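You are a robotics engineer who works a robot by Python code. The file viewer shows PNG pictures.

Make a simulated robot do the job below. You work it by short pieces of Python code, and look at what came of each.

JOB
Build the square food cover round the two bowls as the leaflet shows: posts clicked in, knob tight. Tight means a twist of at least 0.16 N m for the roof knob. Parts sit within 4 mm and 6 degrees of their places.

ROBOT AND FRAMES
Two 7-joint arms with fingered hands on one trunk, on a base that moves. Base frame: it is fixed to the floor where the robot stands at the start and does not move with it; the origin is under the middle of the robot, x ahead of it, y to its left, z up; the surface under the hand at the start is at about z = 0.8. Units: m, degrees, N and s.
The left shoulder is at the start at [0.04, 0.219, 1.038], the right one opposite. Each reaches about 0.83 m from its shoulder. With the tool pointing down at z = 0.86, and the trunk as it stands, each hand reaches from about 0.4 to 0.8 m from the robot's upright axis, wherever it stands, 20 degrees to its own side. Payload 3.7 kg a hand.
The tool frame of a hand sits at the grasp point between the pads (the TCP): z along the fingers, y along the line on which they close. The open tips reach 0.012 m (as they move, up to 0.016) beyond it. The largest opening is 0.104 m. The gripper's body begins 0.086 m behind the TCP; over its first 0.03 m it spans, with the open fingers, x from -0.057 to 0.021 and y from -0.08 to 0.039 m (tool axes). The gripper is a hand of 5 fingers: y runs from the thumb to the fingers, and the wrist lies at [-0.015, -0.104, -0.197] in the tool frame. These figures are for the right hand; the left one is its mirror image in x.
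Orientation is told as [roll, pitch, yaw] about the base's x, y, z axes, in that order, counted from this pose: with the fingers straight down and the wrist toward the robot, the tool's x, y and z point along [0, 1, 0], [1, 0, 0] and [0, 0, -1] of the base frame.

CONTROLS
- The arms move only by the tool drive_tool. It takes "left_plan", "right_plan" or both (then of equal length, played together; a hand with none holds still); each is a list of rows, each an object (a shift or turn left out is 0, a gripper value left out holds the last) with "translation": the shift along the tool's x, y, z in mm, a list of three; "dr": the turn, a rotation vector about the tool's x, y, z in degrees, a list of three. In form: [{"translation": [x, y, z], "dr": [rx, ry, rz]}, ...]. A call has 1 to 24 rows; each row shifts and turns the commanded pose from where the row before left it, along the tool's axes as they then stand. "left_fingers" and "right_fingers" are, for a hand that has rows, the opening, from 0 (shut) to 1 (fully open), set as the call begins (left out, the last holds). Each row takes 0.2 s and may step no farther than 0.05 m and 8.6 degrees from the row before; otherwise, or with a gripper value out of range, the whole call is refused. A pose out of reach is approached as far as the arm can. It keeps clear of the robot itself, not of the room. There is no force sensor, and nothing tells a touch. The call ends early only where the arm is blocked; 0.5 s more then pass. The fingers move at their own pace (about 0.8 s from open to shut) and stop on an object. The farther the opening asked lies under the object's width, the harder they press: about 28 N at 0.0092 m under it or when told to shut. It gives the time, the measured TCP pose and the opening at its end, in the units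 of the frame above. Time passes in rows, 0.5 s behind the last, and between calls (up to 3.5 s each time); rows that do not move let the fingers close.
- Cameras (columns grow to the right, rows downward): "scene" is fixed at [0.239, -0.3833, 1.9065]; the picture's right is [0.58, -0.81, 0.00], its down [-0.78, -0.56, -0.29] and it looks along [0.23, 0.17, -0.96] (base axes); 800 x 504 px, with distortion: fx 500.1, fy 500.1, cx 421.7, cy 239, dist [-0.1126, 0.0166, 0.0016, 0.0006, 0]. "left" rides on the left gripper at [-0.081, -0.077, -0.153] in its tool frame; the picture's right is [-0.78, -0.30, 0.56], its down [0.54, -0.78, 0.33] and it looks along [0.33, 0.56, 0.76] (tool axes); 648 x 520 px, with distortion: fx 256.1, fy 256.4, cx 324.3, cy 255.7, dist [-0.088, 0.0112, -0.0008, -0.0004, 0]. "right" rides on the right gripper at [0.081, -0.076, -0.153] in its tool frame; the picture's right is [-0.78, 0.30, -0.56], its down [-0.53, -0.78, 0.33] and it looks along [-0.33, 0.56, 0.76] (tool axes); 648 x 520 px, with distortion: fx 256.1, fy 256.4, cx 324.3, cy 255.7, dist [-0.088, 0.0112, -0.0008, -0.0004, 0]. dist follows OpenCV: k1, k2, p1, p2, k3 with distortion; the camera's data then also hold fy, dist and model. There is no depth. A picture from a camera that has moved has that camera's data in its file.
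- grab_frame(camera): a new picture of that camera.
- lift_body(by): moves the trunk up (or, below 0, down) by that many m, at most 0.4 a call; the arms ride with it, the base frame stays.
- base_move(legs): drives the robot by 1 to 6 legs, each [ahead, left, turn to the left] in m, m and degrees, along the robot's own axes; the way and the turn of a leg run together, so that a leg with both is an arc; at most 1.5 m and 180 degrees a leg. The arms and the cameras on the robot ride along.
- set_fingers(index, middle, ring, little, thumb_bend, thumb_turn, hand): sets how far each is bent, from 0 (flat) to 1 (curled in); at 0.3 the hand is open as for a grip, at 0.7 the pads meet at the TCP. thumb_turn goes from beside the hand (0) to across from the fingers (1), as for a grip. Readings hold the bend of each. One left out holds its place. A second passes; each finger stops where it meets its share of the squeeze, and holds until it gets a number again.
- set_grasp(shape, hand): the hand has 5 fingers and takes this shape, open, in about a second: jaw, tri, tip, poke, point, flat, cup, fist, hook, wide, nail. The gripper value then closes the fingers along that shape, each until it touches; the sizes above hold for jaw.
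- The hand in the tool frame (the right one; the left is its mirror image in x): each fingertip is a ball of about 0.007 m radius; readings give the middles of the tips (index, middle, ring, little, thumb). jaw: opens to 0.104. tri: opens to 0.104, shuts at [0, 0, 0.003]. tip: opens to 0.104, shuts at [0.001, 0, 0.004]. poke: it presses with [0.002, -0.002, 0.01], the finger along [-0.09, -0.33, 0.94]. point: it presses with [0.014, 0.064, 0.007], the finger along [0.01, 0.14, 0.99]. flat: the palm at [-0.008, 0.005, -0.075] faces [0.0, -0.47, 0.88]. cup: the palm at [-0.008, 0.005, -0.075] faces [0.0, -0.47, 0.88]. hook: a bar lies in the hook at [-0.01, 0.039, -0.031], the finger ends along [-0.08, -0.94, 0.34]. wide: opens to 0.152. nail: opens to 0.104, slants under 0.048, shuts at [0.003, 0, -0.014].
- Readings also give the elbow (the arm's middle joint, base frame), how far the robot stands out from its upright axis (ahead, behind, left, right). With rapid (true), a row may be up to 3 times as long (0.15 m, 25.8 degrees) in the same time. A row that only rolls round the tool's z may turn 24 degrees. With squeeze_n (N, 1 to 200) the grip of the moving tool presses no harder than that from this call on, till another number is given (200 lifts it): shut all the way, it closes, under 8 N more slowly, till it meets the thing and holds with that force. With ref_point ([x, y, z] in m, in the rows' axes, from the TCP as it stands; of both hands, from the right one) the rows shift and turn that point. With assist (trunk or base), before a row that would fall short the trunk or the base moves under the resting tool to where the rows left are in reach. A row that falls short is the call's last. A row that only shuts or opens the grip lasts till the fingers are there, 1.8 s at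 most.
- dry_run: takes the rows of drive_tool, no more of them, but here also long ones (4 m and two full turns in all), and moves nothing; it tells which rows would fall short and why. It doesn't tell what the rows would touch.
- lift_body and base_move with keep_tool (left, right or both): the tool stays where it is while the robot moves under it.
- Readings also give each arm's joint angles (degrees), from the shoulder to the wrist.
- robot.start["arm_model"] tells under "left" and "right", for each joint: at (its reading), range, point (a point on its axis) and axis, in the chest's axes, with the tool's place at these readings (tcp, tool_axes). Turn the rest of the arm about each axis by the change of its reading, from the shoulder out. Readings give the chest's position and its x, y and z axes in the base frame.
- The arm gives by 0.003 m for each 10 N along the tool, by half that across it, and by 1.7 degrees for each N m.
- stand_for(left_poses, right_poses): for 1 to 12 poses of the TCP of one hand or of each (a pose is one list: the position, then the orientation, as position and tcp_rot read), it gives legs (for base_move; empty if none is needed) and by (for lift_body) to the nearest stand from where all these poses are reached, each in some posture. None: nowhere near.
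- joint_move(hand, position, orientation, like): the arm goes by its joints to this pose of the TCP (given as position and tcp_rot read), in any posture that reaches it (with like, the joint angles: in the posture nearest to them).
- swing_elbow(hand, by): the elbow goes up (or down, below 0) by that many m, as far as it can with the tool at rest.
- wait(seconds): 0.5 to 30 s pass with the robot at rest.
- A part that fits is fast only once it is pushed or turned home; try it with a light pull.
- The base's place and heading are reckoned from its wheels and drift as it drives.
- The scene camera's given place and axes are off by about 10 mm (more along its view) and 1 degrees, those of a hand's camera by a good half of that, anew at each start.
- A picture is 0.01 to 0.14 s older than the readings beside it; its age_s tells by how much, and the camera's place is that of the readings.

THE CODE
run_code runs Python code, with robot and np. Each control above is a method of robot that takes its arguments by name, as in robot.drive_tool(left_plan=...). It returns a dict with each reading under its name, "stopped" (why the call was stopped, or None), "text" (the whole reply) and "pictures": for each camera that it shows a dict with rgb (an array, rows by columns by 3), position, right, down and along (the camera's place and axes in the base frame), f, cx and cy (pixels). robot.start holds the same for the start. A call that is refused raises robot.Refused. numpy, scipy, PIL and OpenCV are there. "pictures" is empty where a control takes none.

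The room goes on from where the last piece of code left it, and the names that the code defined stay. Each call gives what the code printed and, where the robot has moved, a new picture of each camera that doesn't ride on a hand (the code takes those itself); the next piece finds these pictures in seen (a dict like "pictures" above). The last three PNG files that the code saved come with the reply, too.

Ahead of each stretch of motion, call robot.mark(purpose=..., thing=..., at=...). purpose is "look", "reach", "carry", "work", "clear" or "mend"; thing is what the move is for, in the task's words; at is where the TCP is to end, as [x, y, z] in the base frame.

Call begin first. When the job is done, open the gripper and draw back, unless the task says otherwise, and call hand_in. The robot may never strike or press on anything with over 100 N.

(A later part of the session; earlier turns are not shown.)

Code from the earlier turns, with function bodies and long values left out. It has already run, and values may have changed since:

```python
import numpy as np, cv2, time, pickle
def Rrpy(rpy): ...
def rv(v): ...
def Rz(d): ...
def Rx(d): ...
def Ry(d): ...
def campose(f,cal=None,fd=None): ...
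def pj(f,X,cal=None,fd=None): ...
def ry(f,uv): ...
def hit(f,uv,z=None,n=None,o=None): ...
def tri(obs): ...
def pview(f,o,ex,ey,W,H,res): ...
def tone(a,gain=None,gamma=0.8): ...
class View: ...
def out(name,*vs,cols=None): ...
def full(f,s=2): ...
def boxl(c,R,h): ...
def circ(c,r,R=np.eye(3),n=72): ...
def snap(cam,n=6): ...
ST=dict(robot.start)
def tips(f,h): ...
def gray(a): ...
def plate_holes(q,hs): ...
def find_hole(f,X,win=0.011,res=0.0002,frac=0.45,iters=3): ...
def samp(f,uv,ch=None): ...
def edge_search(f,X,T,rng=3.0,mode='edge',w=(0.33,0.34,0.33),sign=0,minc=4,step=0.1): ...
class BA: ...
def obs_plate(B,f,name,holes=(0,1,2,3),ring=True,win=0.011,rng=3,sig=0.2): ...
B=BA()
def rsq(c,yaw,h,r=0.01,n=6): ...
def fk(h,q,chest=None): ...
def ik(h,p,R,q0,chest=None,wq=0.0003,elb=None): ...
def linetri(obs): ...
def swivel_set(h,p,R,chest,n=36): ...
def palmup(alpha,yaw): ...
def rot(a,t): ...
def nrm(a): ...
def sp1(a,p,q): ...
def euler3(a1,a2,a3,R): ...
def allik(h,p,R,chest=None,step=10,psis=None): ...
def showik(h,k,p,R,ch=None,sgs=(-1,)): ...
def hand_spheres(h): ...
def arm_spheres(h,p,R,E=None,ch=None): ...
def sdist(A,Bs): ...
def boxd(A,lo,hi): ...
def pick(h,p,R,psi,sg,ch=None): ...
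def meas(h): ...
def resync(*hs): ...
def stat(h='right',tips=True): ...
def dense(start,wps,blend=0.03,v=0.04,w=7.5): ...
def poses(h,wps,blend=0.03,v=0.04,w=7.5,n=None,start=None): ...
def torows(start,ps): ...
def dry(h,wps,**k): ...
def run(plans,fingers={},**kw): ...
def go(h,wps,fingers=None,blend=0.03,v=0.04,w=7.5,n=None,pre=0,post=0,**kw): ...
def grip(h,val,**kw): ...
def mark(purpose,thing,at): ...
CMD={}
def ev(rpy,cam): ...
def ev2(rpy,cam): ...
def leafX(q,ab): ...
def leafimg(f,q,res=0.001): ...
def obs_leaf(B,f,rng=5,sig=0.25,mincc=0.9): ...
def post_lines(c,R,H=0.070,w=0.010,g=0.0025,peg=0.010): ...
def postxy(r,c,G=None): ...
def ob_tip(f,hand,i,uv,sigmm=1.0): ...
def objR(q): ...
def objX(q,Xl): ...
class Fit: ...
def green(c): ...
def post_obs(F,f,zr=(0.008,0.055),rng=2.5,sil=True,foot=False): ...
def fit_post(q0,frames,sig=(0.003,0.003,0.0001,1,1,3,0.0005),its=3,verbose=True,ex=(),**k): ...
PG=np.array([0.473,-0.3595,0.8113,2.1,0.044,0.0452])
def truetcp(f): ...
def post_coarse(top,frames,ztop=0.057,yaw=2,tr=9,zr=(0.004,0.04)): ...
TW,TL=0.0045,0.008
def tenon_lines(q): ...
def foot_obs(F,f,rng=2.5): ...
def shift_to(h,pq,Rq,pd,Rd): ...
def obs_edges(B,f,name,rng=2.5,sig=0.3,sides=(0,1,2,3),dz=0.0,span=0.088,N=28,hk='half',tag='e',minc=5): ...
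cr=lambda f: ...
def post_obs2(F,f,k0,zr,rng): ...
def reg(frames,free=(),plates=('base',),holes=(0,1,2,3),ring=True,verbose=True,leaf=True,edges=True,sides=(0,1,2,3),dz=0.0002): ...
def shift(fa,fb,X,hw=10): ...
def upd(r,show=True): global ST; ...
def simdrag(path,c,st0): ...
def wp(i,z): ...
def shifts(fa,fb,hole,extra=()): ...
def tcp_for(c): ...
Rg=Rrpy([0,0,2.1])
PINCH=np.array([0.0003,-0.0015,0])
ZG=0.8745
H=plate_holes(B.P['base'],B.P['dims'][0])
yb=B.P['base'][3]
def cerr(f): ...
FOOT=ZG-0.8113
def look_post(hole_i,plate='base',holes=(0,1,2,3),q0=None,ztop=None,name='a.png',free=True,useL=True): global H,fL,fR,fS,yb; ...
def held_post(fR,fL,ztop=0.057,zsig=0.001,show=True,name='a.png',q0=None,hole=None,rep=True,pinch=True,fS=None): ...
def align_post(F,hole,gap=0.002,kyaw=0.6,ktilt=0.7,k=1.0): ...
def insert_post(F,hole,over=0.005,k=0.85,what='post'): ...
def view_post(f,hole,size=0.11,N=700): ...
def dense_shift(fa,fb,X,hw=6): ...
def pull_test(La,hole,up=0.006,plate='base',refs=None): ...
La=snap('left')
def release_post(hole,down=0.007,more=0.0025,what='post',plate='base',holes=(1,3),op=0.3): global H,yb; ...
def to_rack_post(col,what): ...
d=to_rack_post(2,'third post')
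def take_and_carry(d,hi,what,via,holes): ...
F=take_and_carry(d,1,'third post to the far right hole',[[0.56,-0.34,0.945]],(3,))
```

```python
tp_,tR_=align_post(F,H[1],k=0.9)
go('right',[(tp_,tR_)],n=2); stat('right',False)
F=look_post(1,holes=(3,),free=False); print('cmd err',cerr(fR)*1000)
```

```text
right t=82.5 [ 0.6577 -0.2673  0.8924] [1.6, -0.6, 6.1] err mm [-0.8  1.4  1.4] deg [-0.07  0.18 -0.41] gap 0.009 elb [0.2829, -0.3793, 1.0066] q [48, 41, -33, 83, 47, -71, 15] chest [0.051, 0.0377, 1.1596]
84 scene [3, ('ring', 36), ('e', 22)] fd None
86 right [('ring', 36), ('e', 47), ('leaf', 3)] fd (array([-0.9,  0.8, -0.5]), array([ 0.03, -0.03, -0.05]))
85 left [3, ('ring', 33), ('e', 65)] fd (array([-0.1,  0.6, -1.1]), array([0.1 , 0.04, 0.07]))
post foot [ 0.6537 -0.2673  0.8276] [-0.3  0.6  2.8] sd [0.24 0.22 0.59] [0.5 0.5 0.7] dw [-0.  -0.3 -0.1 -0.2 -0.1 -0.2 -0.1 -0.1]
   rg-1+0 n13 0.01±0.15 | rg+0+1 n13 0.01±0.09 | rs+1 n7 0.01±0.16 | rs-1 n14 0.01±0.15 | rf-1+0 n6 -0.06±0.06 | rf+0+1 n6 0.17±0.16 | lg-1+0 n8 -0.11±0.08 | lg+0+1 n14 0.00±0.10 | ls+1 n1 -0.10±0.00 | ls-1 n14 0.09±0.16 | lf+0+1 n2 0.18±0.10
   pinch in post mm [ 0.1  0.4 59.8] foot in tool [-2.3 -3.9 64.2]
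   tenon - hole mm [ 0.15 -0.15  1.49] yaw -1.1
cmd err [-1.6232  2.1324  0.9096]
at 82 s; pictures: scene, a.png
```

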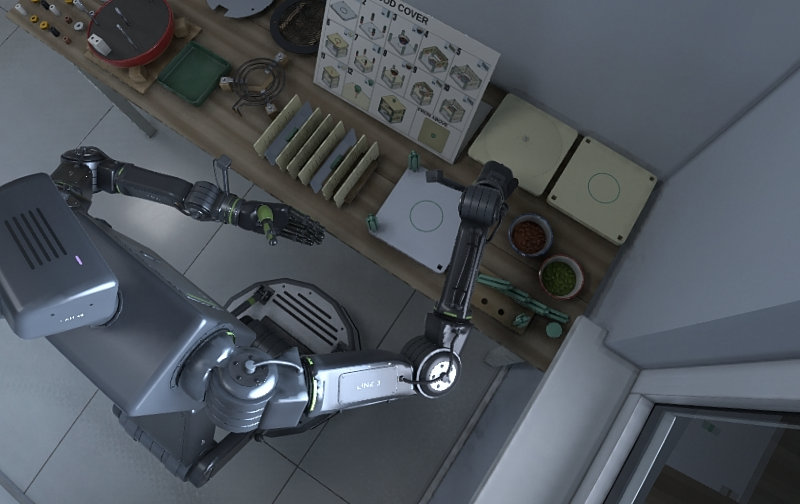

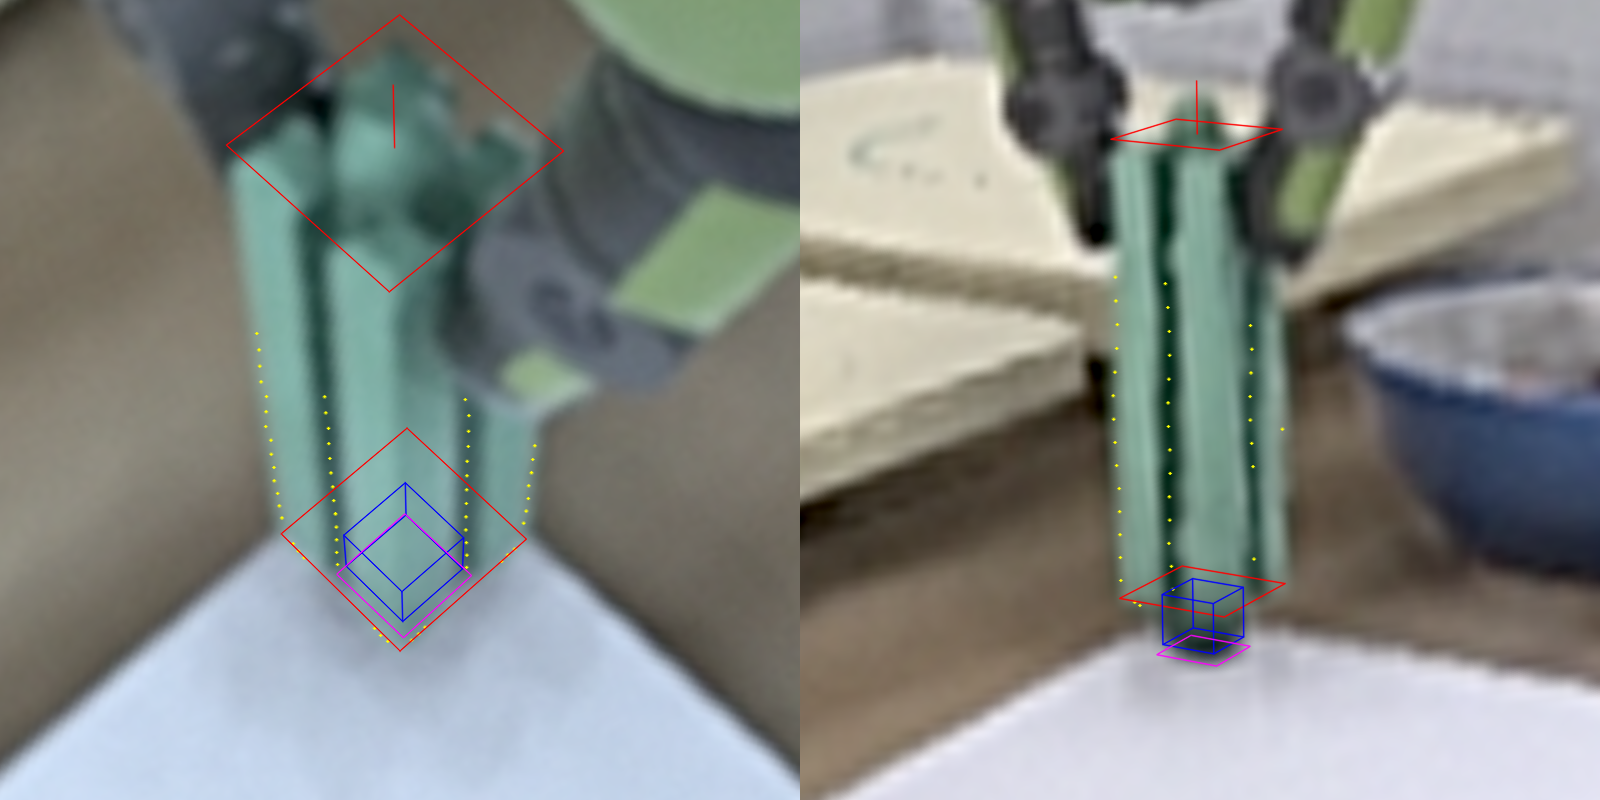

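```python
def insert_post(F,hi,over=0.0085,k=0.85,what='post',holes=(3,),plate='base'):
    global La
    hole=H[hi]; tip=objX(F.q,[0,0,-TL]); d=(hole-tip); p0,Rc_=CMD['right']
    p1=p0+[d[0]*k,d[1]*k,-0.0005]; zseat=p0[2]+d[2]-TL+0.001
    mark('work','click the %s into its hole'%what,[p1[0],p1[1],zseat])
    run({'right':[(p1,Rc_)]+[(np.r_[p1[:2],z],Rc_) for z in np.linspace(p1[2],zseat+0.002,3)[1:]]}); stat('right',False)
    La=snap('left',3); b=reg([La],plates=(plate,),holes=holes,verbose=False); v1=view_post(La,hole)
    e0=(meas('right')[0]-CMD['right'][0])[2]
    up=(pj(fL,hole+[0,0,0.071])-pj(fL,hole+[0,0,0.07]))[0]
    Fq=Fit(np.r_[hole+[0,0,0.003],0,0,yb,np.zeros(8)],[0.001,0.001,0.004,1,1,2]+[0.0005]*8)
    for it in range(3):
        Fq.o=[]; post_obs2(Fq,La,6,(0.003,0.05),3); foot_obs(Fq,La,4 if it==0 else 2.5); Fq.solve()
    hgt=Fq.q[2]-hole[2]; print('foot above plate mm %.1f'%(hgt*1000),Fq.q[3:6].round(1),'n',[len(o[3]) for o in Fq.o])
    if hgt>0.0055 or e0>0.003: out('b.png',v1); print('NOT IN'); return False
    run({'right':[(np.r_[p1[:2],z],Rc_) for z in np.linspace(zseat+0.002,zseat-over,5)[1:]]},{'right':0.0},squeeze_n=5); stat()
    La=snap('left'); b=reg([La],plates=(plate,),holes=holes,verbose=False); out('b.png',v1,view_post(La,hole))
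    return True
if insert_post(F,1,what='third post'):
    ez=(meas('right')[0]-CMD['right'][0])[2]
    if ez>0.004: Lb=pull_test(La,H[1],up=ez+0.0045)
```

```text
right t=83.4 [ 0.657  -0.2688  0.8839] [1.6, -0.5, 6.7] err mm [-1.3 -0.3 -0.6] deg [-0.08  0.28  0.19] gap 0.009 elb [0.2798, -0.3836, 1.0054] q [47, 41, -33, 83, 47, -70, 14] chest [0.051, 0.0377, 1.1596]
foot above plate mm 2.8 [-0.1  0.2  3.4] n [7, 14, 3, 13, 1]
right t=84.7 [ 0.6584 -0.2675  0.8778] [1.6, -0.9, 6.6] err mm [0.1 1.  3.8] deg [-0.04 -0.12  0.09] gap 0.0082 elb [0.2801, -0.3789, 1.0028] q [46, 41, -33, 82, 47, -69, 14] chest [0.0511, 0.0389, 1.1607]
   bend [0.7, 0.97, 0.99, 1.0, 0.65, 1.0] tips [[2.3, 6.9, 3.3], [-8.5, -2.8, -53.5], [-25.2, -5.7, -60.2], [-35.4, -6.5, -67.0], [0.2, -14.4, 2.8]]
at 85 s; pictures: scene, b.png
```

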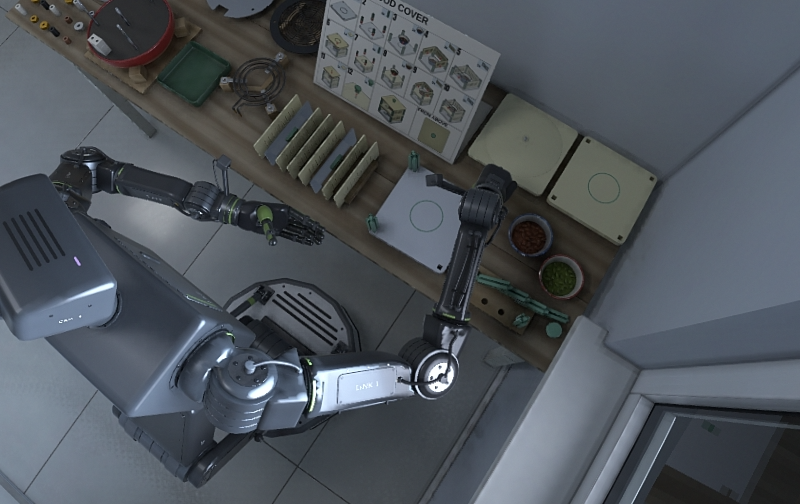

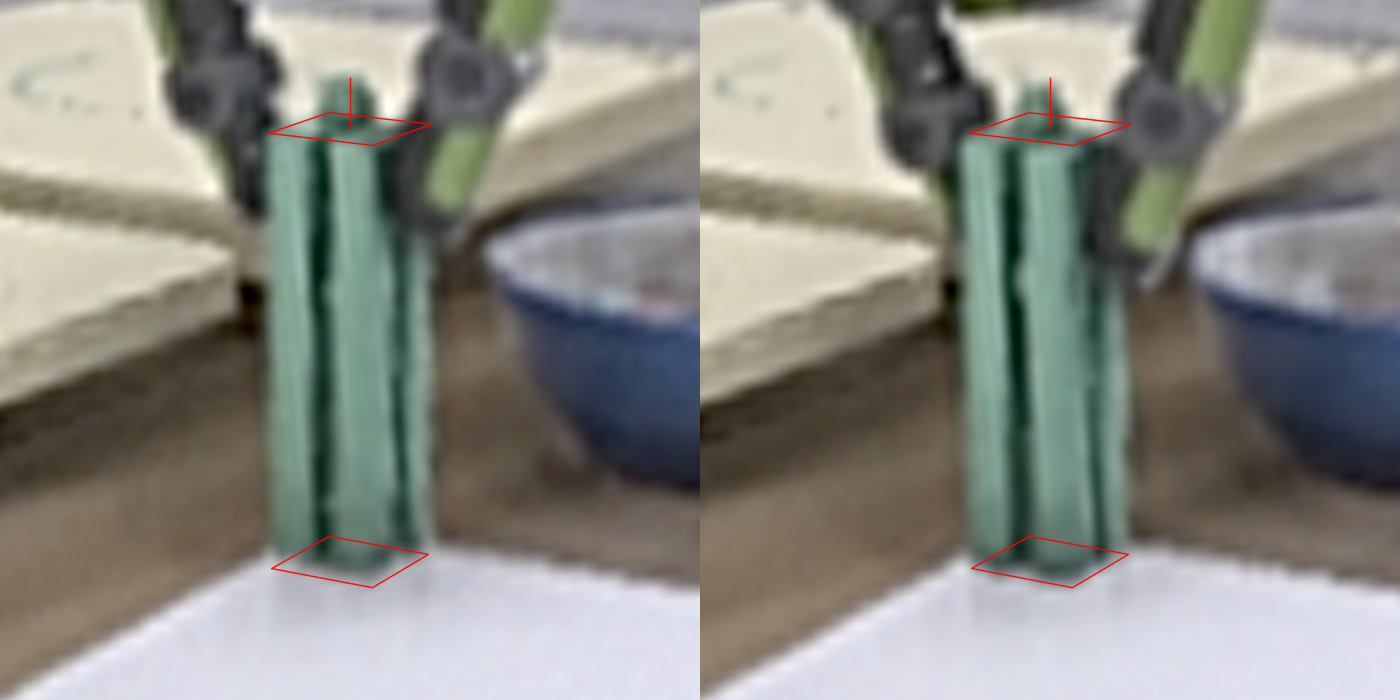

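```python
Lb=pull_test(La,H[1],up=0.0085)
```

```text
right t=85.6 [ 0.6592 -0.2676  0.8805] [1.7, -0.4, 6.7] err mm [ 0.9  0.9 -2. ] deg [0.   0.39 0.19] gap 0.007 elb [0.2806, -0.3796, 1.005] q [47, 41, -33, 83, 47, -70, 14] chest [0.0513, 0.0382, 1.1612]
rise mm: post top 2.0 foot 1.5 holes [0.0, 1.6, 1.2, 1.8] ring 1.1 static 0.4 1.0
at 86 s; pictures: scene, a.png
```

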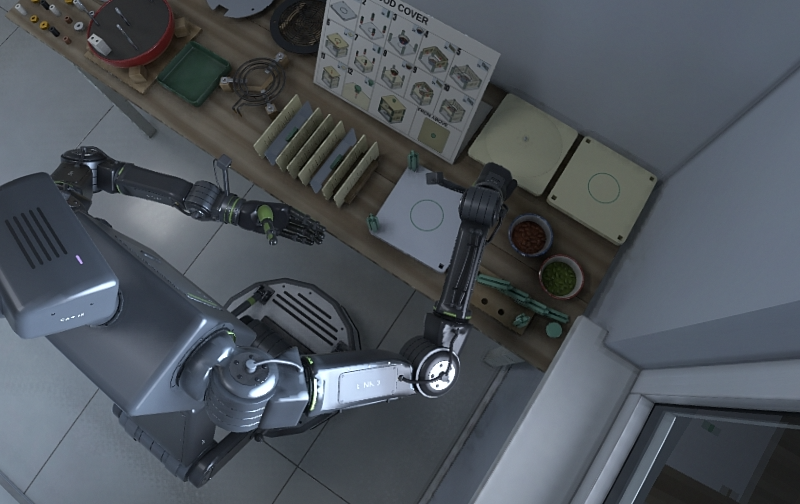

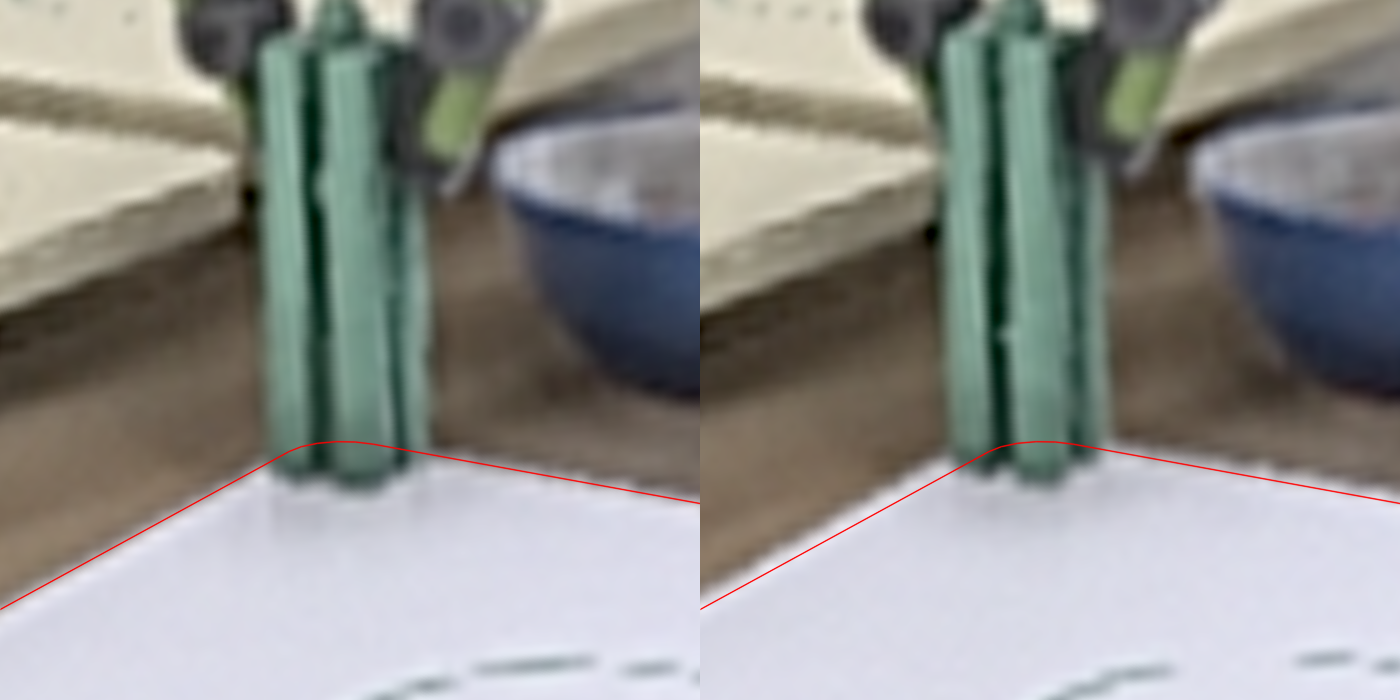

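```python
Lc=pull_test(La,H[1],up=0.0025)
```

```text
right t=86.3 [ 0.6575 -0.2681  0.8857] [1.7, -0.7, 6.6] err mm [-0.8  0.4  0.7] deg [0.04 0.09 0.09] gap 0.007 elb [0.284, -0.3801, 1.0055] q [47, 41, -33, 83, 47, -70, 14] chest [0.0511, 0.0381, 1.1613]
rise mm: post top 5.4 foot 5.8 holes [1.3, 5.9, 1.8, 4.8] ring nan static 1.0 1.0
at 86 s; pictures: scene, a.png
```

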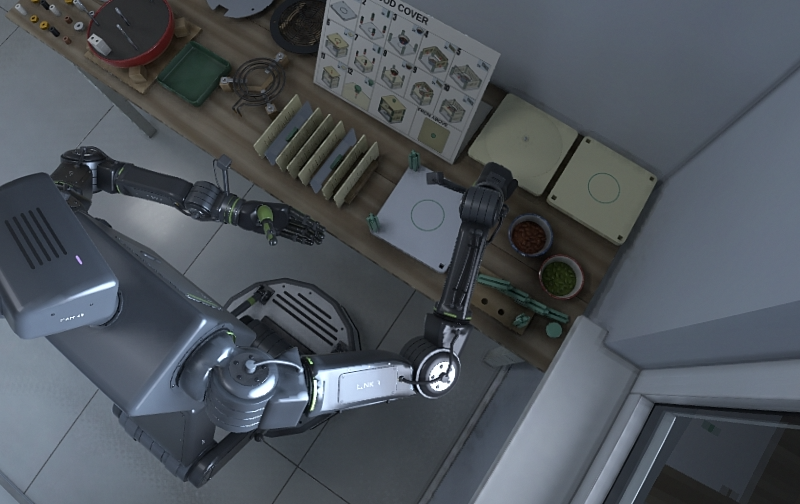

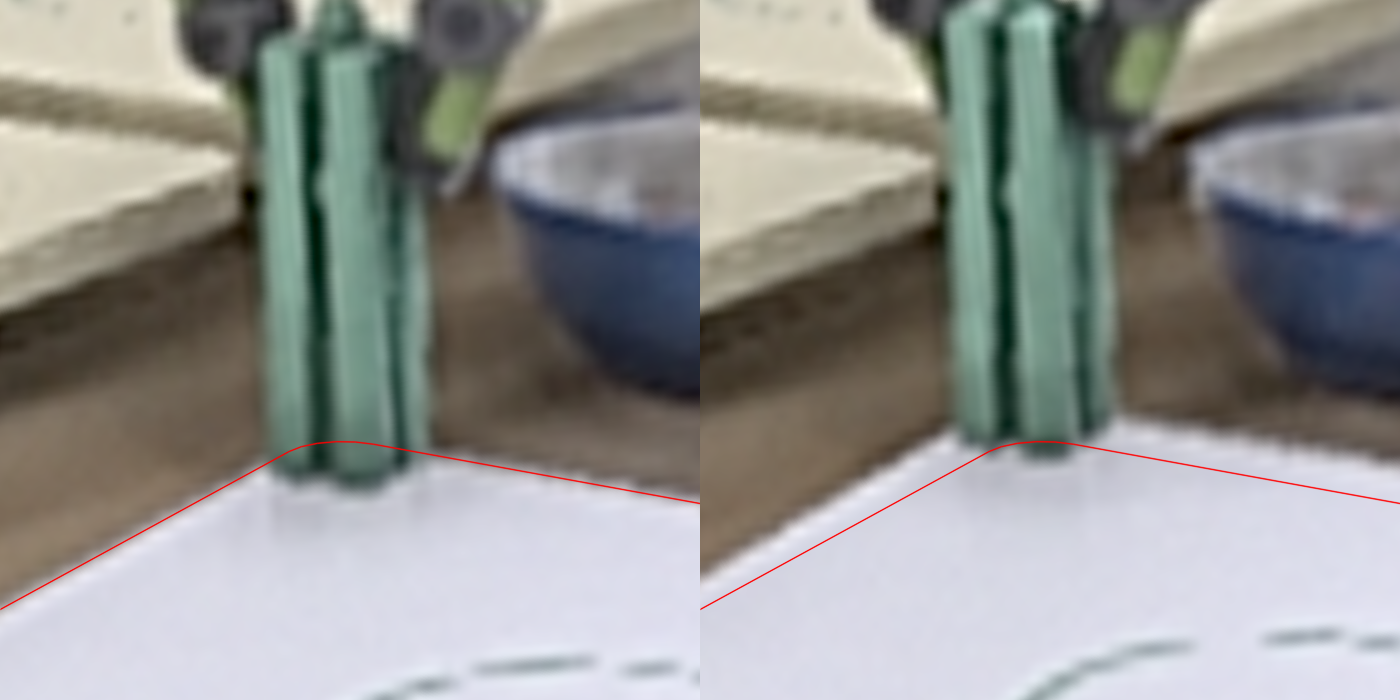

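```python
release_post(H[1],down=0.0095,more=0.003,what='third post',holes=(3,))
```

```text
right t=87.2 [ 0.6578 -0.2691  0.8787] [1.6, -0.9, 6.5] err mm [-0.5 -0.6  3.2] deg [-0.04 -0.12 -0.01] gap 0.0066 elb [0.2802, -0.3804, 1.0018] q [46, 41, -33, 82, 47, -69, 13] chest [0.0523, 0.0393, 1.1599]
right t=88.1 [ 0.658  -0.2689  0.8728] [1.6, -0.7, 6.5] err mm [-0.3 -0.4  0.3] deg [-0.06  0.08 -0.01] gap 0.0306 elb [0.279, -0.3781, 1.0004] q [46, 41, -33, 82, 47, -69, 14] chest [0.0527, 0.0388, 1.1598]
   bend [0.57, 0.98, 0.98, 1.0, 0.58, 1.0] tips [[-0.2, 24.0, 4.6], [-8.2, -2.7, -53.7], [-25.4, -8.8, -60.3], [-36.4, -7.7, -67.2], [-0.1, -23.9, 3.2]]
plate [ 0.5639 -0.1882  0.8181  4.6489] moved [ 3.  -1.9 -0.   0.8]
tips from post axis mm [23.1 24.8]
at 88 s; pictures: scene, a.png
```

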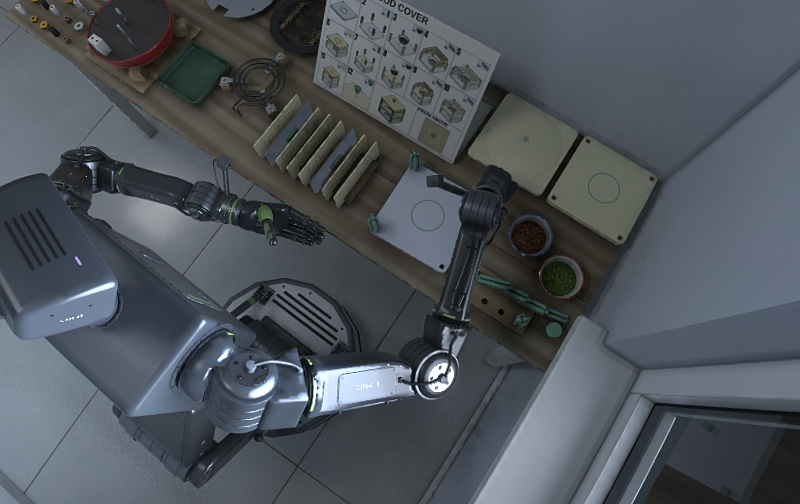

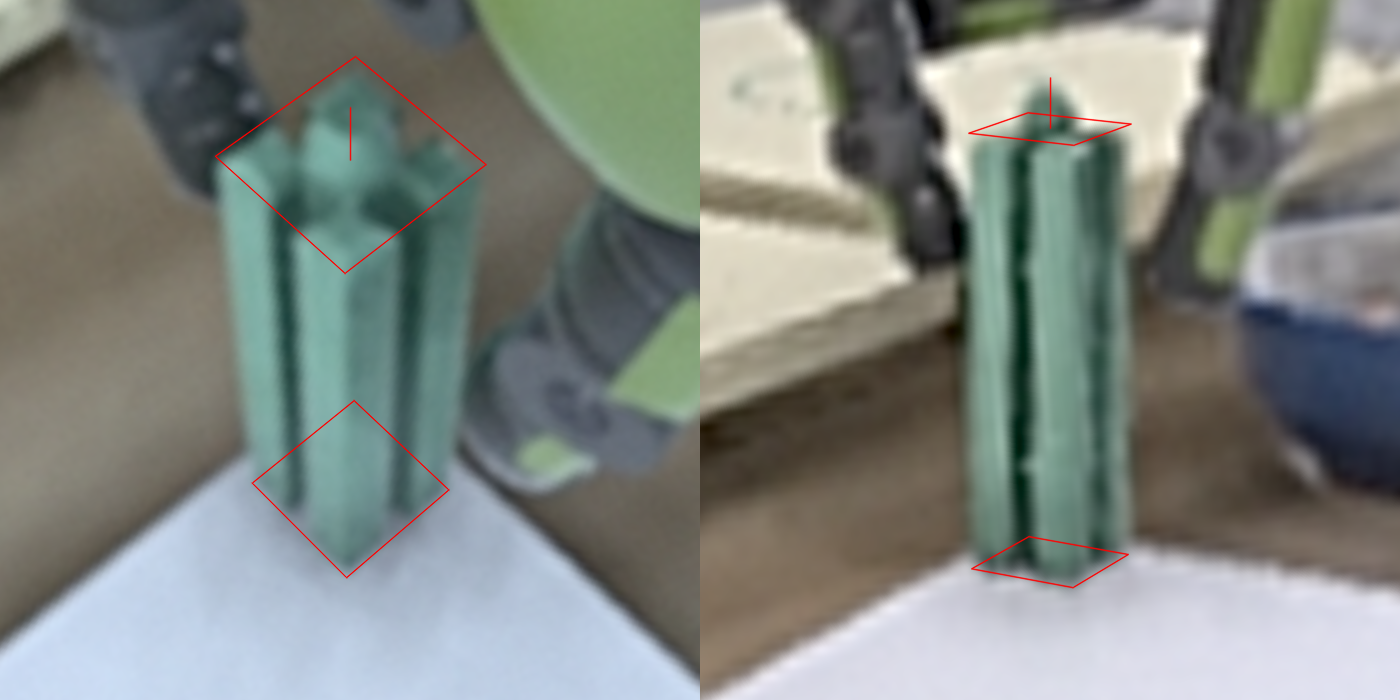

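```python
PG[4]=0.0437
d=to_rack_post(3,'fourth post')
```

```text
right t=92.7 [ 0.4792 -0.4893  0.8753] [0.1, 0.1, 2.2] err mm [-0.6  1.5  0.8] deg [0.1 0.1 0.1] gap 0.0309 elb [0.1044, -0.4952, 1.187] q [6, 96, -29, 95, 95, -30, -1] chest [0.052, 0.0368, 1.1589]
   bend [0.58, 0.93, 0.95, 0.96, 0.59, 1.0] tips [[0.2, 21.9, 4.0], [-8.8, -3.4, -47.3], [-24.2, -7.2, -56.1], [-35.9, -8.0, -61.3], [0.1, -21.7, 2.8]]
post [ 0.4788 -0.4898  0.8113] [-0.1  0.1  2.6] dw -0.16 sd [0.23 0.24 0.1 ] [0.2 0.2 0.6]
   rg-1+0 n14 -0.09±0.05 | rg+0+1 n14 0.01±0.06 | rs+1 n4 0.10±0.11 | rs-1 n11 0.04±0.24 | lg+0+1 n14 0.10±0.05 | ls+1 n11 -0.19±0.16 | ls-1 n3 -0.14±0.05
[ 0.4783 -0.4905  0.8113]
post in tool [-0.8 -0.8  4.3] cmd err [-0.2  1.9  1.1]
at 93 s; pictures: scene, a.png
```

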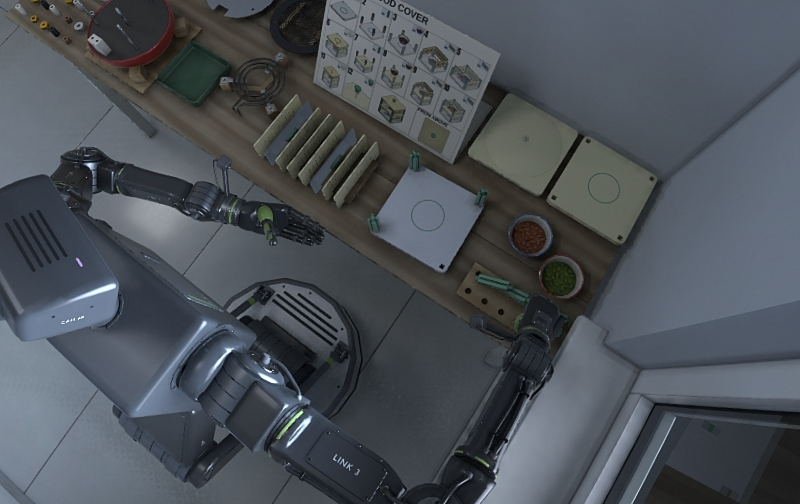

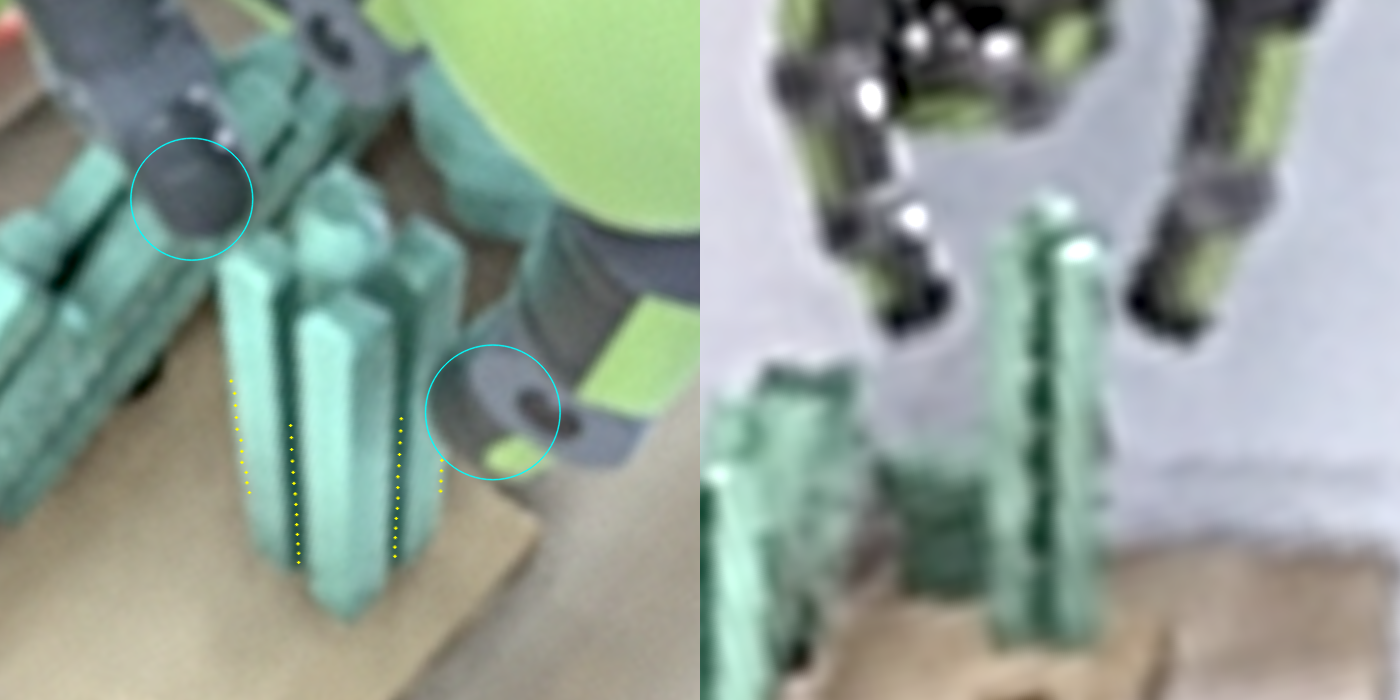

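```python
def take_and_carry(d,hi,what,via,holes,lift=0.07):
    p0=CMD['right'][0]+Rg@np.r_[(d[:2]-[0.0003,-0.001])*0.85,0]
    if np.linalg.norm(p0-CMD['right'][0])>0.0012: go('right',[(p0,Rg)],n=1)
    else: p0=CMD['right'][0]
    grip('right',0.125,squeeze_n=5); stat()
    Rh=Rrpy([0,0,yb+1.5]); tg=np.r_[H[hi][:2],H[hi][2]+TL+0.004+FOOT]-Rh@PINCH+[0.002,-0.001,0]
    mark('carry',what,tg)
    wps=[(p0+[0,0,0.018],Rg,0.010),(p0+[0,0.004,lift],Rg,0.025)]+[(np.array(x),Rg,0.04) for x in via]+[(tg+[0,-0.006,0.025],Rh,0.04),(tg,Rh,0.012)]
    go('right',wps,blend=[0.005,0.025]+[0.03]*len(via)+[0.015],post=1); stat()
    F=look_post(hi,holes=holes); print('cmd err',cerr(fR)*1000); return F
F=take_and_carry(d,3,'fourth post to the near right hole',[],(),lift=0.05)
```

```text
right t=94.0 [ 0.4791 -0.4895  0.8749] [0.1, 0.1, 2.2] err mm [-0.7  1.3  0.4] deg [0.1 0.1 0.1] gap 0.0177 elb [0.1074, -0.4941, 1.1853] q [6, 96, -29, 94, 95, -30, -1] chest [0.052, 0.0368, 1.1589]
   bend [0.67, 0.96, 0.98, 0.99, 0.64, 1.0] tips [[1.3, 11.6, 3.1], [-8.6, -3.9, -52.0], [-24.0, -7.7, -60.6], [-36.0, -8.3, -64.6], [1.0, -12.1, 2.0]]
right t=96.7 [ 0.4871 -0.281   0.8929] [0.1, 0.1, 6.1] err mm [-0.8  2.  -0.4] deg [ 0.09  0.11 -0.05] gap 0.0153 elb [0.1451, -0.4687, 1.0424] q [17, 67, -19, 123, 51, -69, 34] chest [0.0511, 0.0396, 1.1622]
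   bend [0.65, 0.97, 0.99, 1.0, 0.65, 1.0] tips [[0.3, 12.7, 4.5], [-8.0, -3.5, -52.8], [-24.3, -5.7, -61.7], [-38.0, -7.0, -66.7], [-0.4, -12.5, 1.9]]
96 scene [('ring', 36), ('e', 42)] fd None
98 right [('ring', 36), ('e', 72), ('leaf', 0)] fd (array([-0.2,  0.5,  0.5]), array([ 0.04,  0.03, -0.03]))
97 left [('ring', 32), ('e', 63)] fd (array([-0.6,  0.9, -0.8]), array([0.04, 0.03, 0.03]))
base [ 0.5639 -0.1881  0.8181  4.6231]
post foot [ 0.4859 -0.2813  0.8296] [-0.7  1.9  3.5] sd [0.2  0.2  0.47] [0.4 0.5 0.7] dw [ 0.1 -0.2  0.  -0.3 -0.2 -0.3 -0.4 -0.6]
   rg-1+0 n13 -0.10±0.17 | rg+0+1 n13 -0.09±0.10 | rs+1 n8 0.22±0.18 | rs-1 n14 0.17±0.14 | rf-1+0 n6 0.01±0.21 | rf+0+1 n6 0.23±0.13 | lg+0+1 n14 0.21±0.09 | ls+1 n12 -0.53±0.39 | ls-1 n14 -0.19±0.08 | lf+0+1 n3 -0.22±0.05
   pinch in post mm [-1.   0.2 60.6] foot in tool [-0.9 -0.9 63.8]
   tenon - hole mm [1.41 0.36 3.48] yaw -1.1
cmd err [-0.9856  2.5165  0.0765]
at 97 s; pictures: scene, a.png
```

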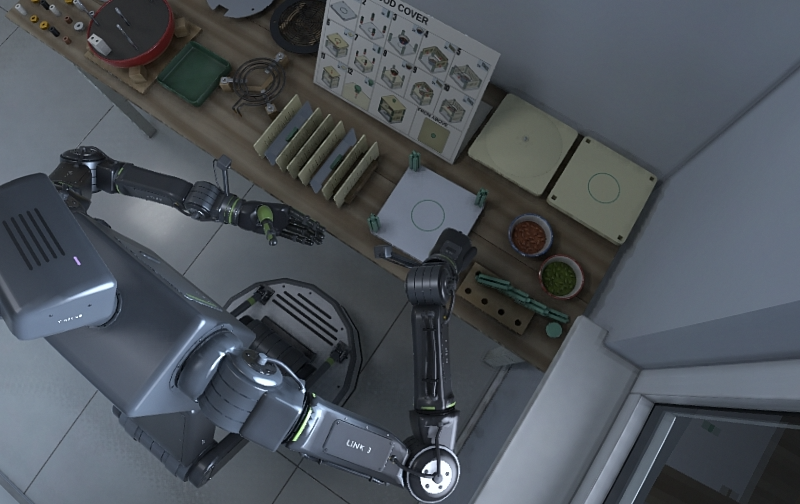

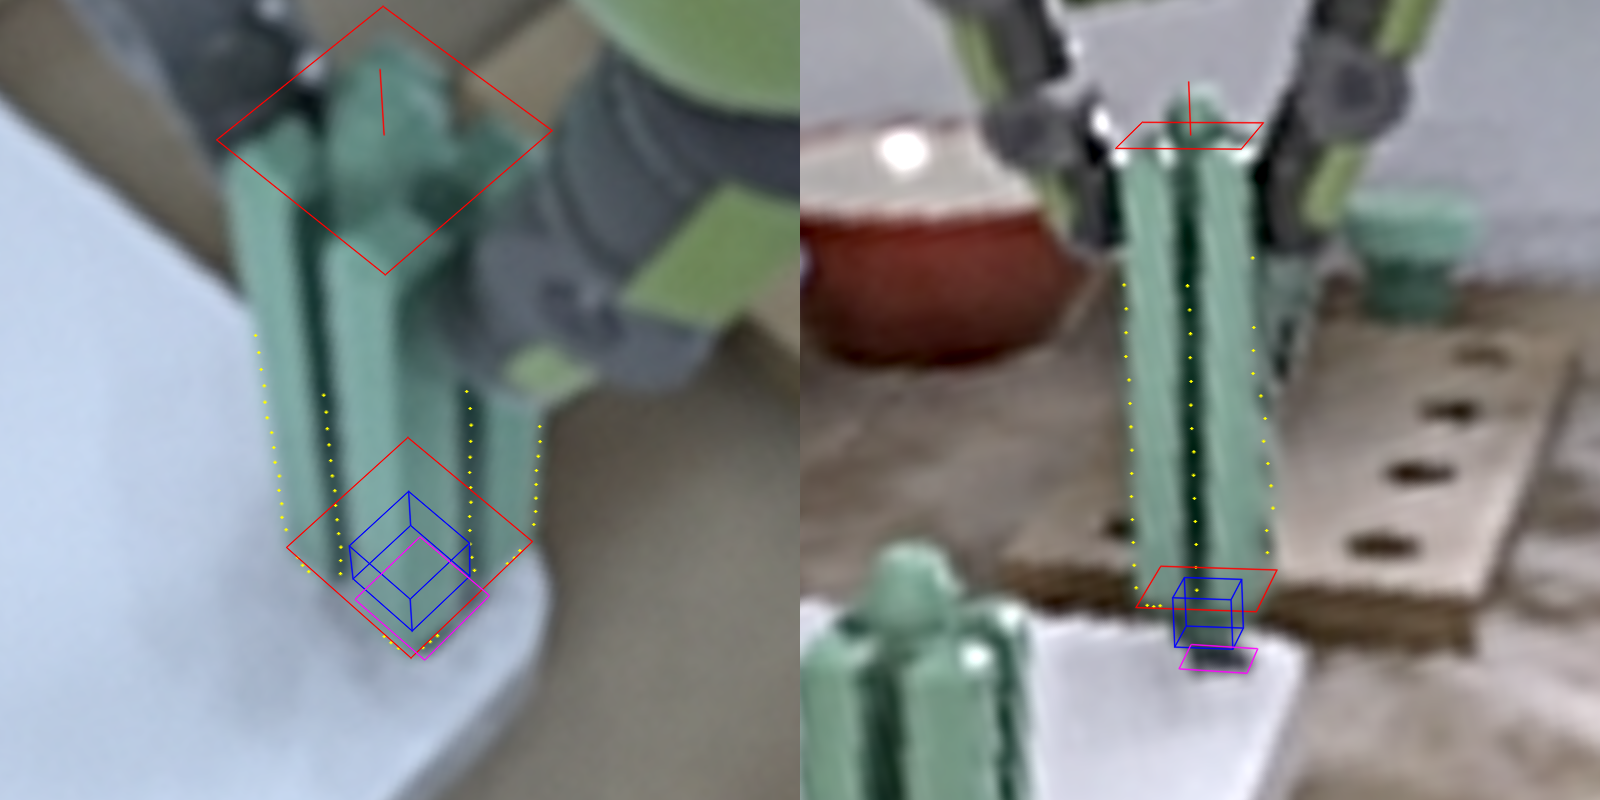

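```python
tp_,tR_=align_post(F,H[3],k=0.9)
go('right',[(tp_,tR_)],n=1); stat('right',False)
F=look_post(3,holes=(),free=False,name='c.png')
err=(objX(F.q,[0,0,-TL])-H[3])[:2]
if np.abs(err).max()<0.0013 and insert_post(F,3,what='fourth post',holes=(),over=0.009):
    ez=(meas('right')[0]-CMD['right'][0])[2]
    if ez>0.003: Lb=pull_test(La,H[3],up=ez+0.006)
```

```text
right t=97.3 [ 0.4849 -0.2842  0.8921] [0.3, -1.3, 6.6] err mm [-0.  -0.3  0.3] deg [-0.04  0.09 -0.22] gap 0.0153 elb [0.1373, -0.472, 1.0507] q [14, 69, -18, 124, 51, -66, 34] chest [0.0508, 0.0394, 1.1622]
99 scene [('ring', 36), ('e', 42)] fd None
101 right [('ring', 36), ('e', 89), ('leaf', 1)] fd (array([-1.4, -0.2, -0.1]), array([ 0.01,  0.09, -0.02]))
100 left [('ring', 31), ('e', 63)] fd (array([-0.7,  0.8, -0.8]), array([0.03, 0.01, 0.03]))
post foot [ 0.4848 -0.2832  0.828 ] [0.1 1.1 3.9] sd [0.21 0.2  0.48] [0.5 0.5 0.7] dw [ 0.1 -0.2  0.  -0.2 -0.3 -0.3 -0.4 -0.9]
   rg-1+0 n13 -0.11±0.24 | rg+0+1 n13 -0.11±0.07 | rs+1 n8 0.27±0.20 | rs-1 n14 0.16±0.13 | rf-1+0 n6 -0.17±0.07 | rf+0+1 n6 0.21±0.07 | lg+0+1 n14 0.40±0.11 | ls+1 n14 -0.36±0.22 | ls-1 n14 -0.14±0.09 | lf+0+1 n3 -0.12±0.47
   pinch in post mm [-2.3 -1.  60.7] foot in tool [ 0.7  0.  64. ]
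   tenon - hole mm [ 0.44 -1.4   1.95] yaw -0.7
at 97 s; pictures: scene, c.png
```

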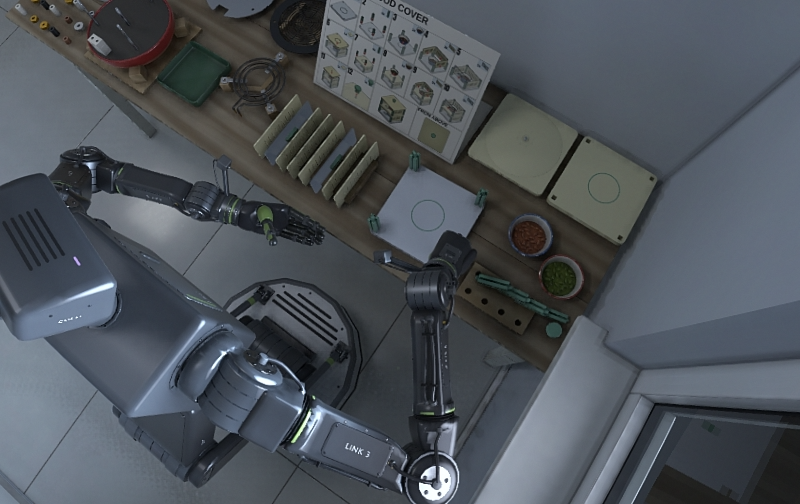

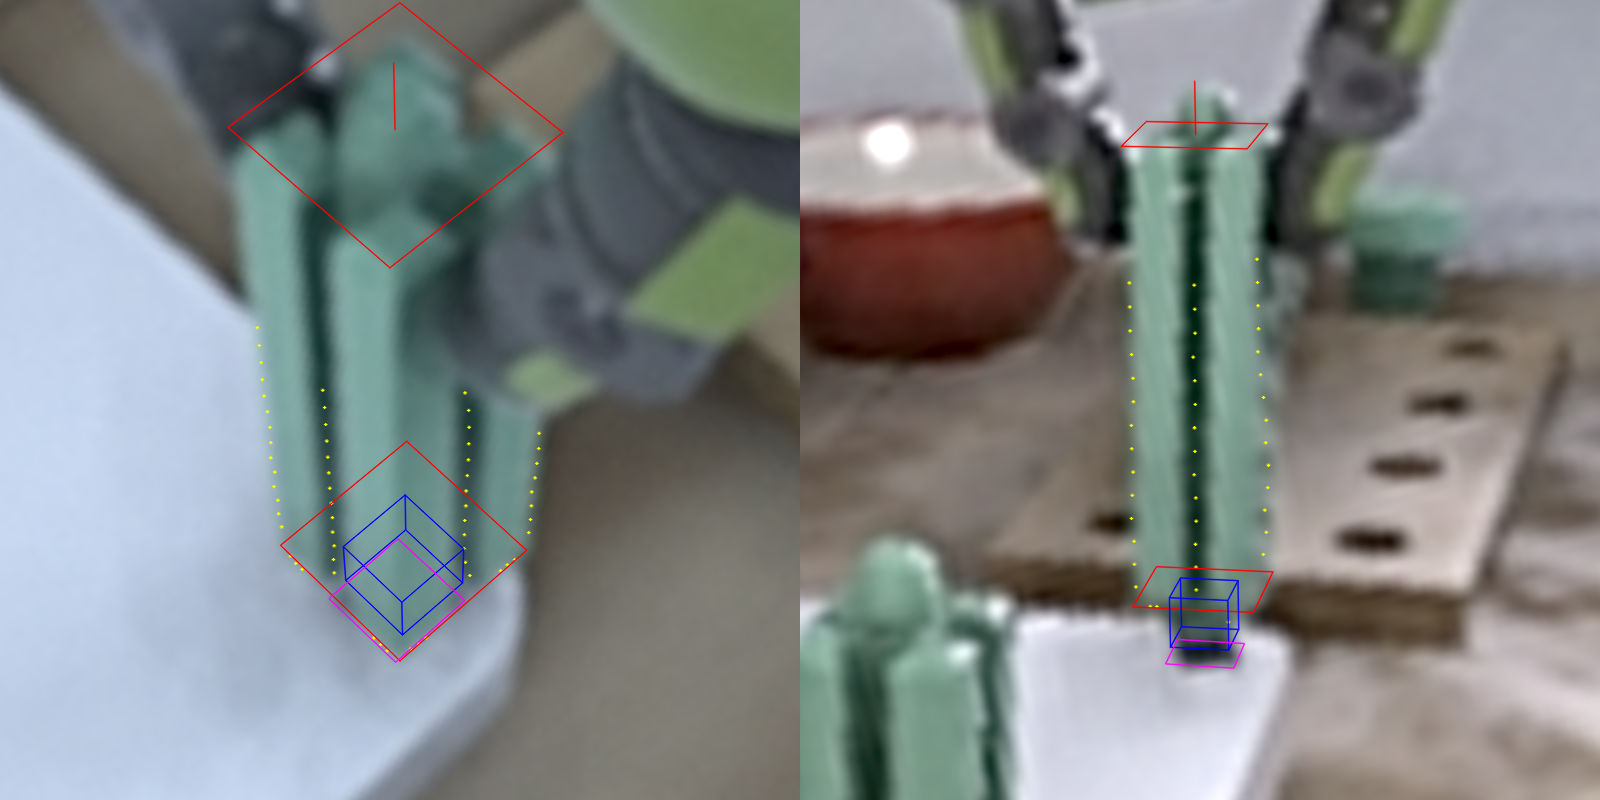

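View /workdir/runs/start0/lib.py

```text
     1	
     2	import numpy as np, cv2, time, pickle
     3	from PIL import Image
     4	from scipy.spatial.transform import Rotation as Rot, Slerp
     5	from scipy.optimize import least_squares
     6	from scipy import ndimage as ndi
     7	np.set_printoptions(precision=4,suppress=True,linewidth=170)
     8	R0=np.array([[0,1,0],[1,0,0],[0,0,-1.]]).T
     9	def Rrpy(rpy): return Rot.from_euler('xyz',rpy,degrees=True).as_matrix()@R0
    10	def rpyof(R): return Rot.from_matrix(R@R0.T).as_euler('xyz',degrees=True)
    11	def rv(v): return Rot.from_rotvec(v).as_matrix()
    12	def Rz(d): return rv([0,0,np.radians(d)])
    13	def Rx(d): return rv([np.radians(d),0,0])
    14	def Ry(d): return rv([0,np.radians(d),0])
    15	def campose(f,cal=None,fd=None):
    16	    d=(CAL if cal is None else cal)[f['cam']]
    17	    Rn=f['Rn']; pos=f['pn']+Rn.T@d[:3]; R=rv(d[3:6]).T@Rn
    18	    fd=f.get('fd') if fd is None else fd
    19	    if fd is not None and f['cam']!='scene':
    20	        Q=rv(fd[3:]); pos=f['tp']+fd[:3]+Q@(pos-f['tp']); R=R@Q.T
    21	    return pos,R
    22	def pj(f,X,cal=None,fd=None):
    23	    pos,R=campose(f,cal,fd)
    24	    c=(np.asarray(X,float).reshape(-1,3)-pos)@R.T
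    25	    x=c[:,0]/c[:,2]; y=c[:,1]/c[:,2]; r2=x*x+y*y
    26	    k1,k2,p1,p2,k3=f['dist']
    27	    rad=1+k1*r2+k2*r2**2+k3*r2**3
    28	    out=np.c_[f['f']*(x*rad+2*p1*x*y+p2*(r2+2*x*x))+f['cx'],f['fy']*(y*rad+p1*(r2+2*y*y)+2*p2*x*y)+f['cy']]
    29	    out[c[:,2]<=0]=-1e4
    30	    return out
    31	def ry(f,uv):
    32	    K=np.array([[f['f'],0,f['cx']],[0,f['fy'],f['cy']],[0,0,1.]])
    33	    n=cv2.undistortPointsIter(np.array(uv,float).reshape(-1,1,2),K,np.array(f['dist'],float),None,None,(3,100,1e-9)).reshape(-1,2)
    34	    pos,R=campose(f); d=np.c_[n,np.ones(len(n))]@R
    35	    return pos,d/np.linalg.norm(d,axis=1)[:,None]
    36	def hit(f,uv,z=None,n=None,o=None):
    37	    pos,d=ry(f,uv)
    38	    if n is None: n=np.array([0,0,1.]); o=np.array([0,0,z])
    39	    t=((np.array(o)-pos)@np.array(n))/(d@np.array(n))
    40	    return (pos+d*t[:,None]).squeeze()
    41	def tri(obs):
    42	    A=np.zeros((3,3));b=np.zeros(3);L=[]
    43	    for f,uv in obs:
    44	        o,d=ry(f,uv);d=d[0];M=np.eye(3)-np.outer(d,d);A+=M;b+=M@o;L.append((M,o))
    45	    X=np.linalg.solve(A,b)
    46	    return X,[round(float(np.linalg.norm(M@(X-o)))*1000,1) for M,o in L]
    47	def pview(f,o,ex,ey,W,H,res):
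    48	    u,v=np.meshgrid(np.arange(W),np.arange(H))
    49	    X=np.array(o)+u.reshape(-1,1)*res*np.array(ex)+v.reshape(-1,1)*res*np.array(ey)
    50	    q=pj(f,X).astype(np.float32)
    51	    return cv2.remap(f['img'],q[:,0].reshape(H,W),q[:,1].reshape(H,W),cv2.INTER_CUBIC)
    52	def tone(a,gain=None,gamma=0.8):
    53	    if gain is None: gain=235/max(np.percentile(a,99.3),1)
    54	    return (np.clip(a*gain/255,0,1)**gamma*255).astype(np.uint8).copy()
    55	class View:
    56	    """virtual upright pinhole view from frame f toward point c, 'size' m wide at c"""
    57	    def __init__(s,f,c,size,N=700,up=(0,0,1),gain=None,gamma=0.8,asp=1.0,sharp=0):
    58	        s.f=f; s.pos,_=campose(f); a=np.array(c,float)-s.pos; D=np.linalg.norm(a); a/=D
    59	        up=np.array(up,float)
    60	        r=np.cross(a,up); r/=np.linalg.norm(r); dn=np.cross(a,r); s.R=np.array([r,dn,a]); s.F=N*D/size; s.W=N; s.H=int(N*asp)
    61	        u,v=np.meshgrid(np.arange(s.W),np.arange(s.H))
    62	        d=np.c_[(u.ravel()-s.W/2)/s.F,(v.ravel()-s.H/2)/s.F,np.ones(u.size)]@s.R
    63	        q=pj(f,s.pos+d).astype(np.float32)
    64	        im=f['img']
    65	        if sharp: im=im+sharp*(im-cv2.GaussianBlur(im,(0,0),1.2))
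    66	        s.raw=cv2.remap(im,q[:,0].reshape(s.H,s.W),q[:,1].reshape(s.H,s.W),cv2.INTER_CUBIC)
    67	        s.a=tone(s.raw,gain,gamma)
    68	    def p(s,X):
    69	        c=(np.asarray(X,float).reshape(-1,3)-s.pos)@s.R.T
    70	        return c[:,:2]/c[:,2:]*s.F+[s.W/2,s.H/2]
    71	    def uv(s,u,v): return pj(s.f,s.pos+np.array([(u-s.W/2)/s.F,(v-s.H/2)/s.F,1])@s.R)[0]
    72	    def line(s,X,col=(255,0,0),closed=False):
    73	        cv2.polylines(s.a,[np.round(s.p(X)*16).astype(np.int32)],closed,col,1,cv2.LINE_AA,4); return s
    74	    def lines(s,L,col=(255,0,0)):
    75	        for X in L: s.line(X,col)
    76	        return s
    77	    def dots(s,X,col=(255,255,0),r=2):
    78	        for q in s.p(X): cv2.circle(s.a,tuple(int(t) for t in np.round(q*16)),r*16,col,-1 if r<3 else 1,cv2.LINE_AA,4)
    79	        return s
    80	    def ball(s,X,rad=0.007,col=(0,255,255)):
    81	        for x in np.asarray(X).reshape(-1,3):
    82	            q=s.p(x)[0]; cv2.circle(s.a,tuple(int(t) for t in np.round(q*16)),int(16*rad*s.F/np.linalg.norm(x-s.pos)),col,1,cv2.LINE_AA,4)
    83	        return s
    84	def out(name,*vs,cols=None):
    85	    A=[v.a if isinstance(v,View) else v for v in vs]
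    86	    cols=cols or len(A); H=max(a.shape[0] for a in A); W=max(a.shape[1] for a in A)
    87	    rows=(len(A)+cols-1)//cols; C=np.zeros((rows*H,cols*W,3),np.uint8)
    88	    for i,a in enumerate(A): C[(i//cols)*H:(i//cols)*H+a.shape[0],(i%cols)*W:(i%cols)*W+a.shape[1]]=a
    89	    Image.fromarray(C).save(name)
    90	def full(f,s=2): return tone(cv2.resize(f['img'],None,fx=s,fy=s,interpolation=cv2.INTER_CUBIC))
    91	def boxl(c,R,h):
    92	    c=np.array(c,float); h=np.array(h,float); L=[]
    93	    for ax in range(3):
    94	        o=[i for i in range(3) if i!=ax]
    95	        for a in(-1,1):
    96	            for b in(-1,1):
    97	                p=np.zeros((2,3)); p[:,o[0]]=a; p[:,o[1]]=b; p[:,ax]=[-1,1]; L.append(c+(p*h)@R.T)
    98	    return L
    99	def circ(c,r,R=np.eye(3),n=72):
   100	    t=np.linspace(0,2*np.pi,n+1); return np.array(c)+np.c_[r*np.cos(t),r*np.sin(t),0*t]@R.T
   101	def snap(cam,n=6):
   102	    ims=[]
   103	    for i in range(n):
   104	        p=robot.grab_frame(camera=cam)['pictures'][cam]; ims.append(p['rgb'].astype(np.float32))
   105	    R=np.array([p['right'],p['down'],p['along']],float); u,s_,vt=np.linalg.svd(R)
   106	    f={k:p[k] for k in('f','fy','cx','cy','dist')}
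   107	    f.update(cam=cam,img=np.mean(ims,0).astype(np.float32),Rn=u@vt,pn=np.array(p['position'],float),id=len(FR),st={k:v for k,v in ST.items() if k not in('pictures','text','arm_model')})
   108	    if cam!='scene':
   109	        f['tp']=np.array(ST[cam+'_position']); f['tR']=Rrpy(ST[cam+'_tcp_rot'])
   110	    FR.append(f); return f
   111	
```

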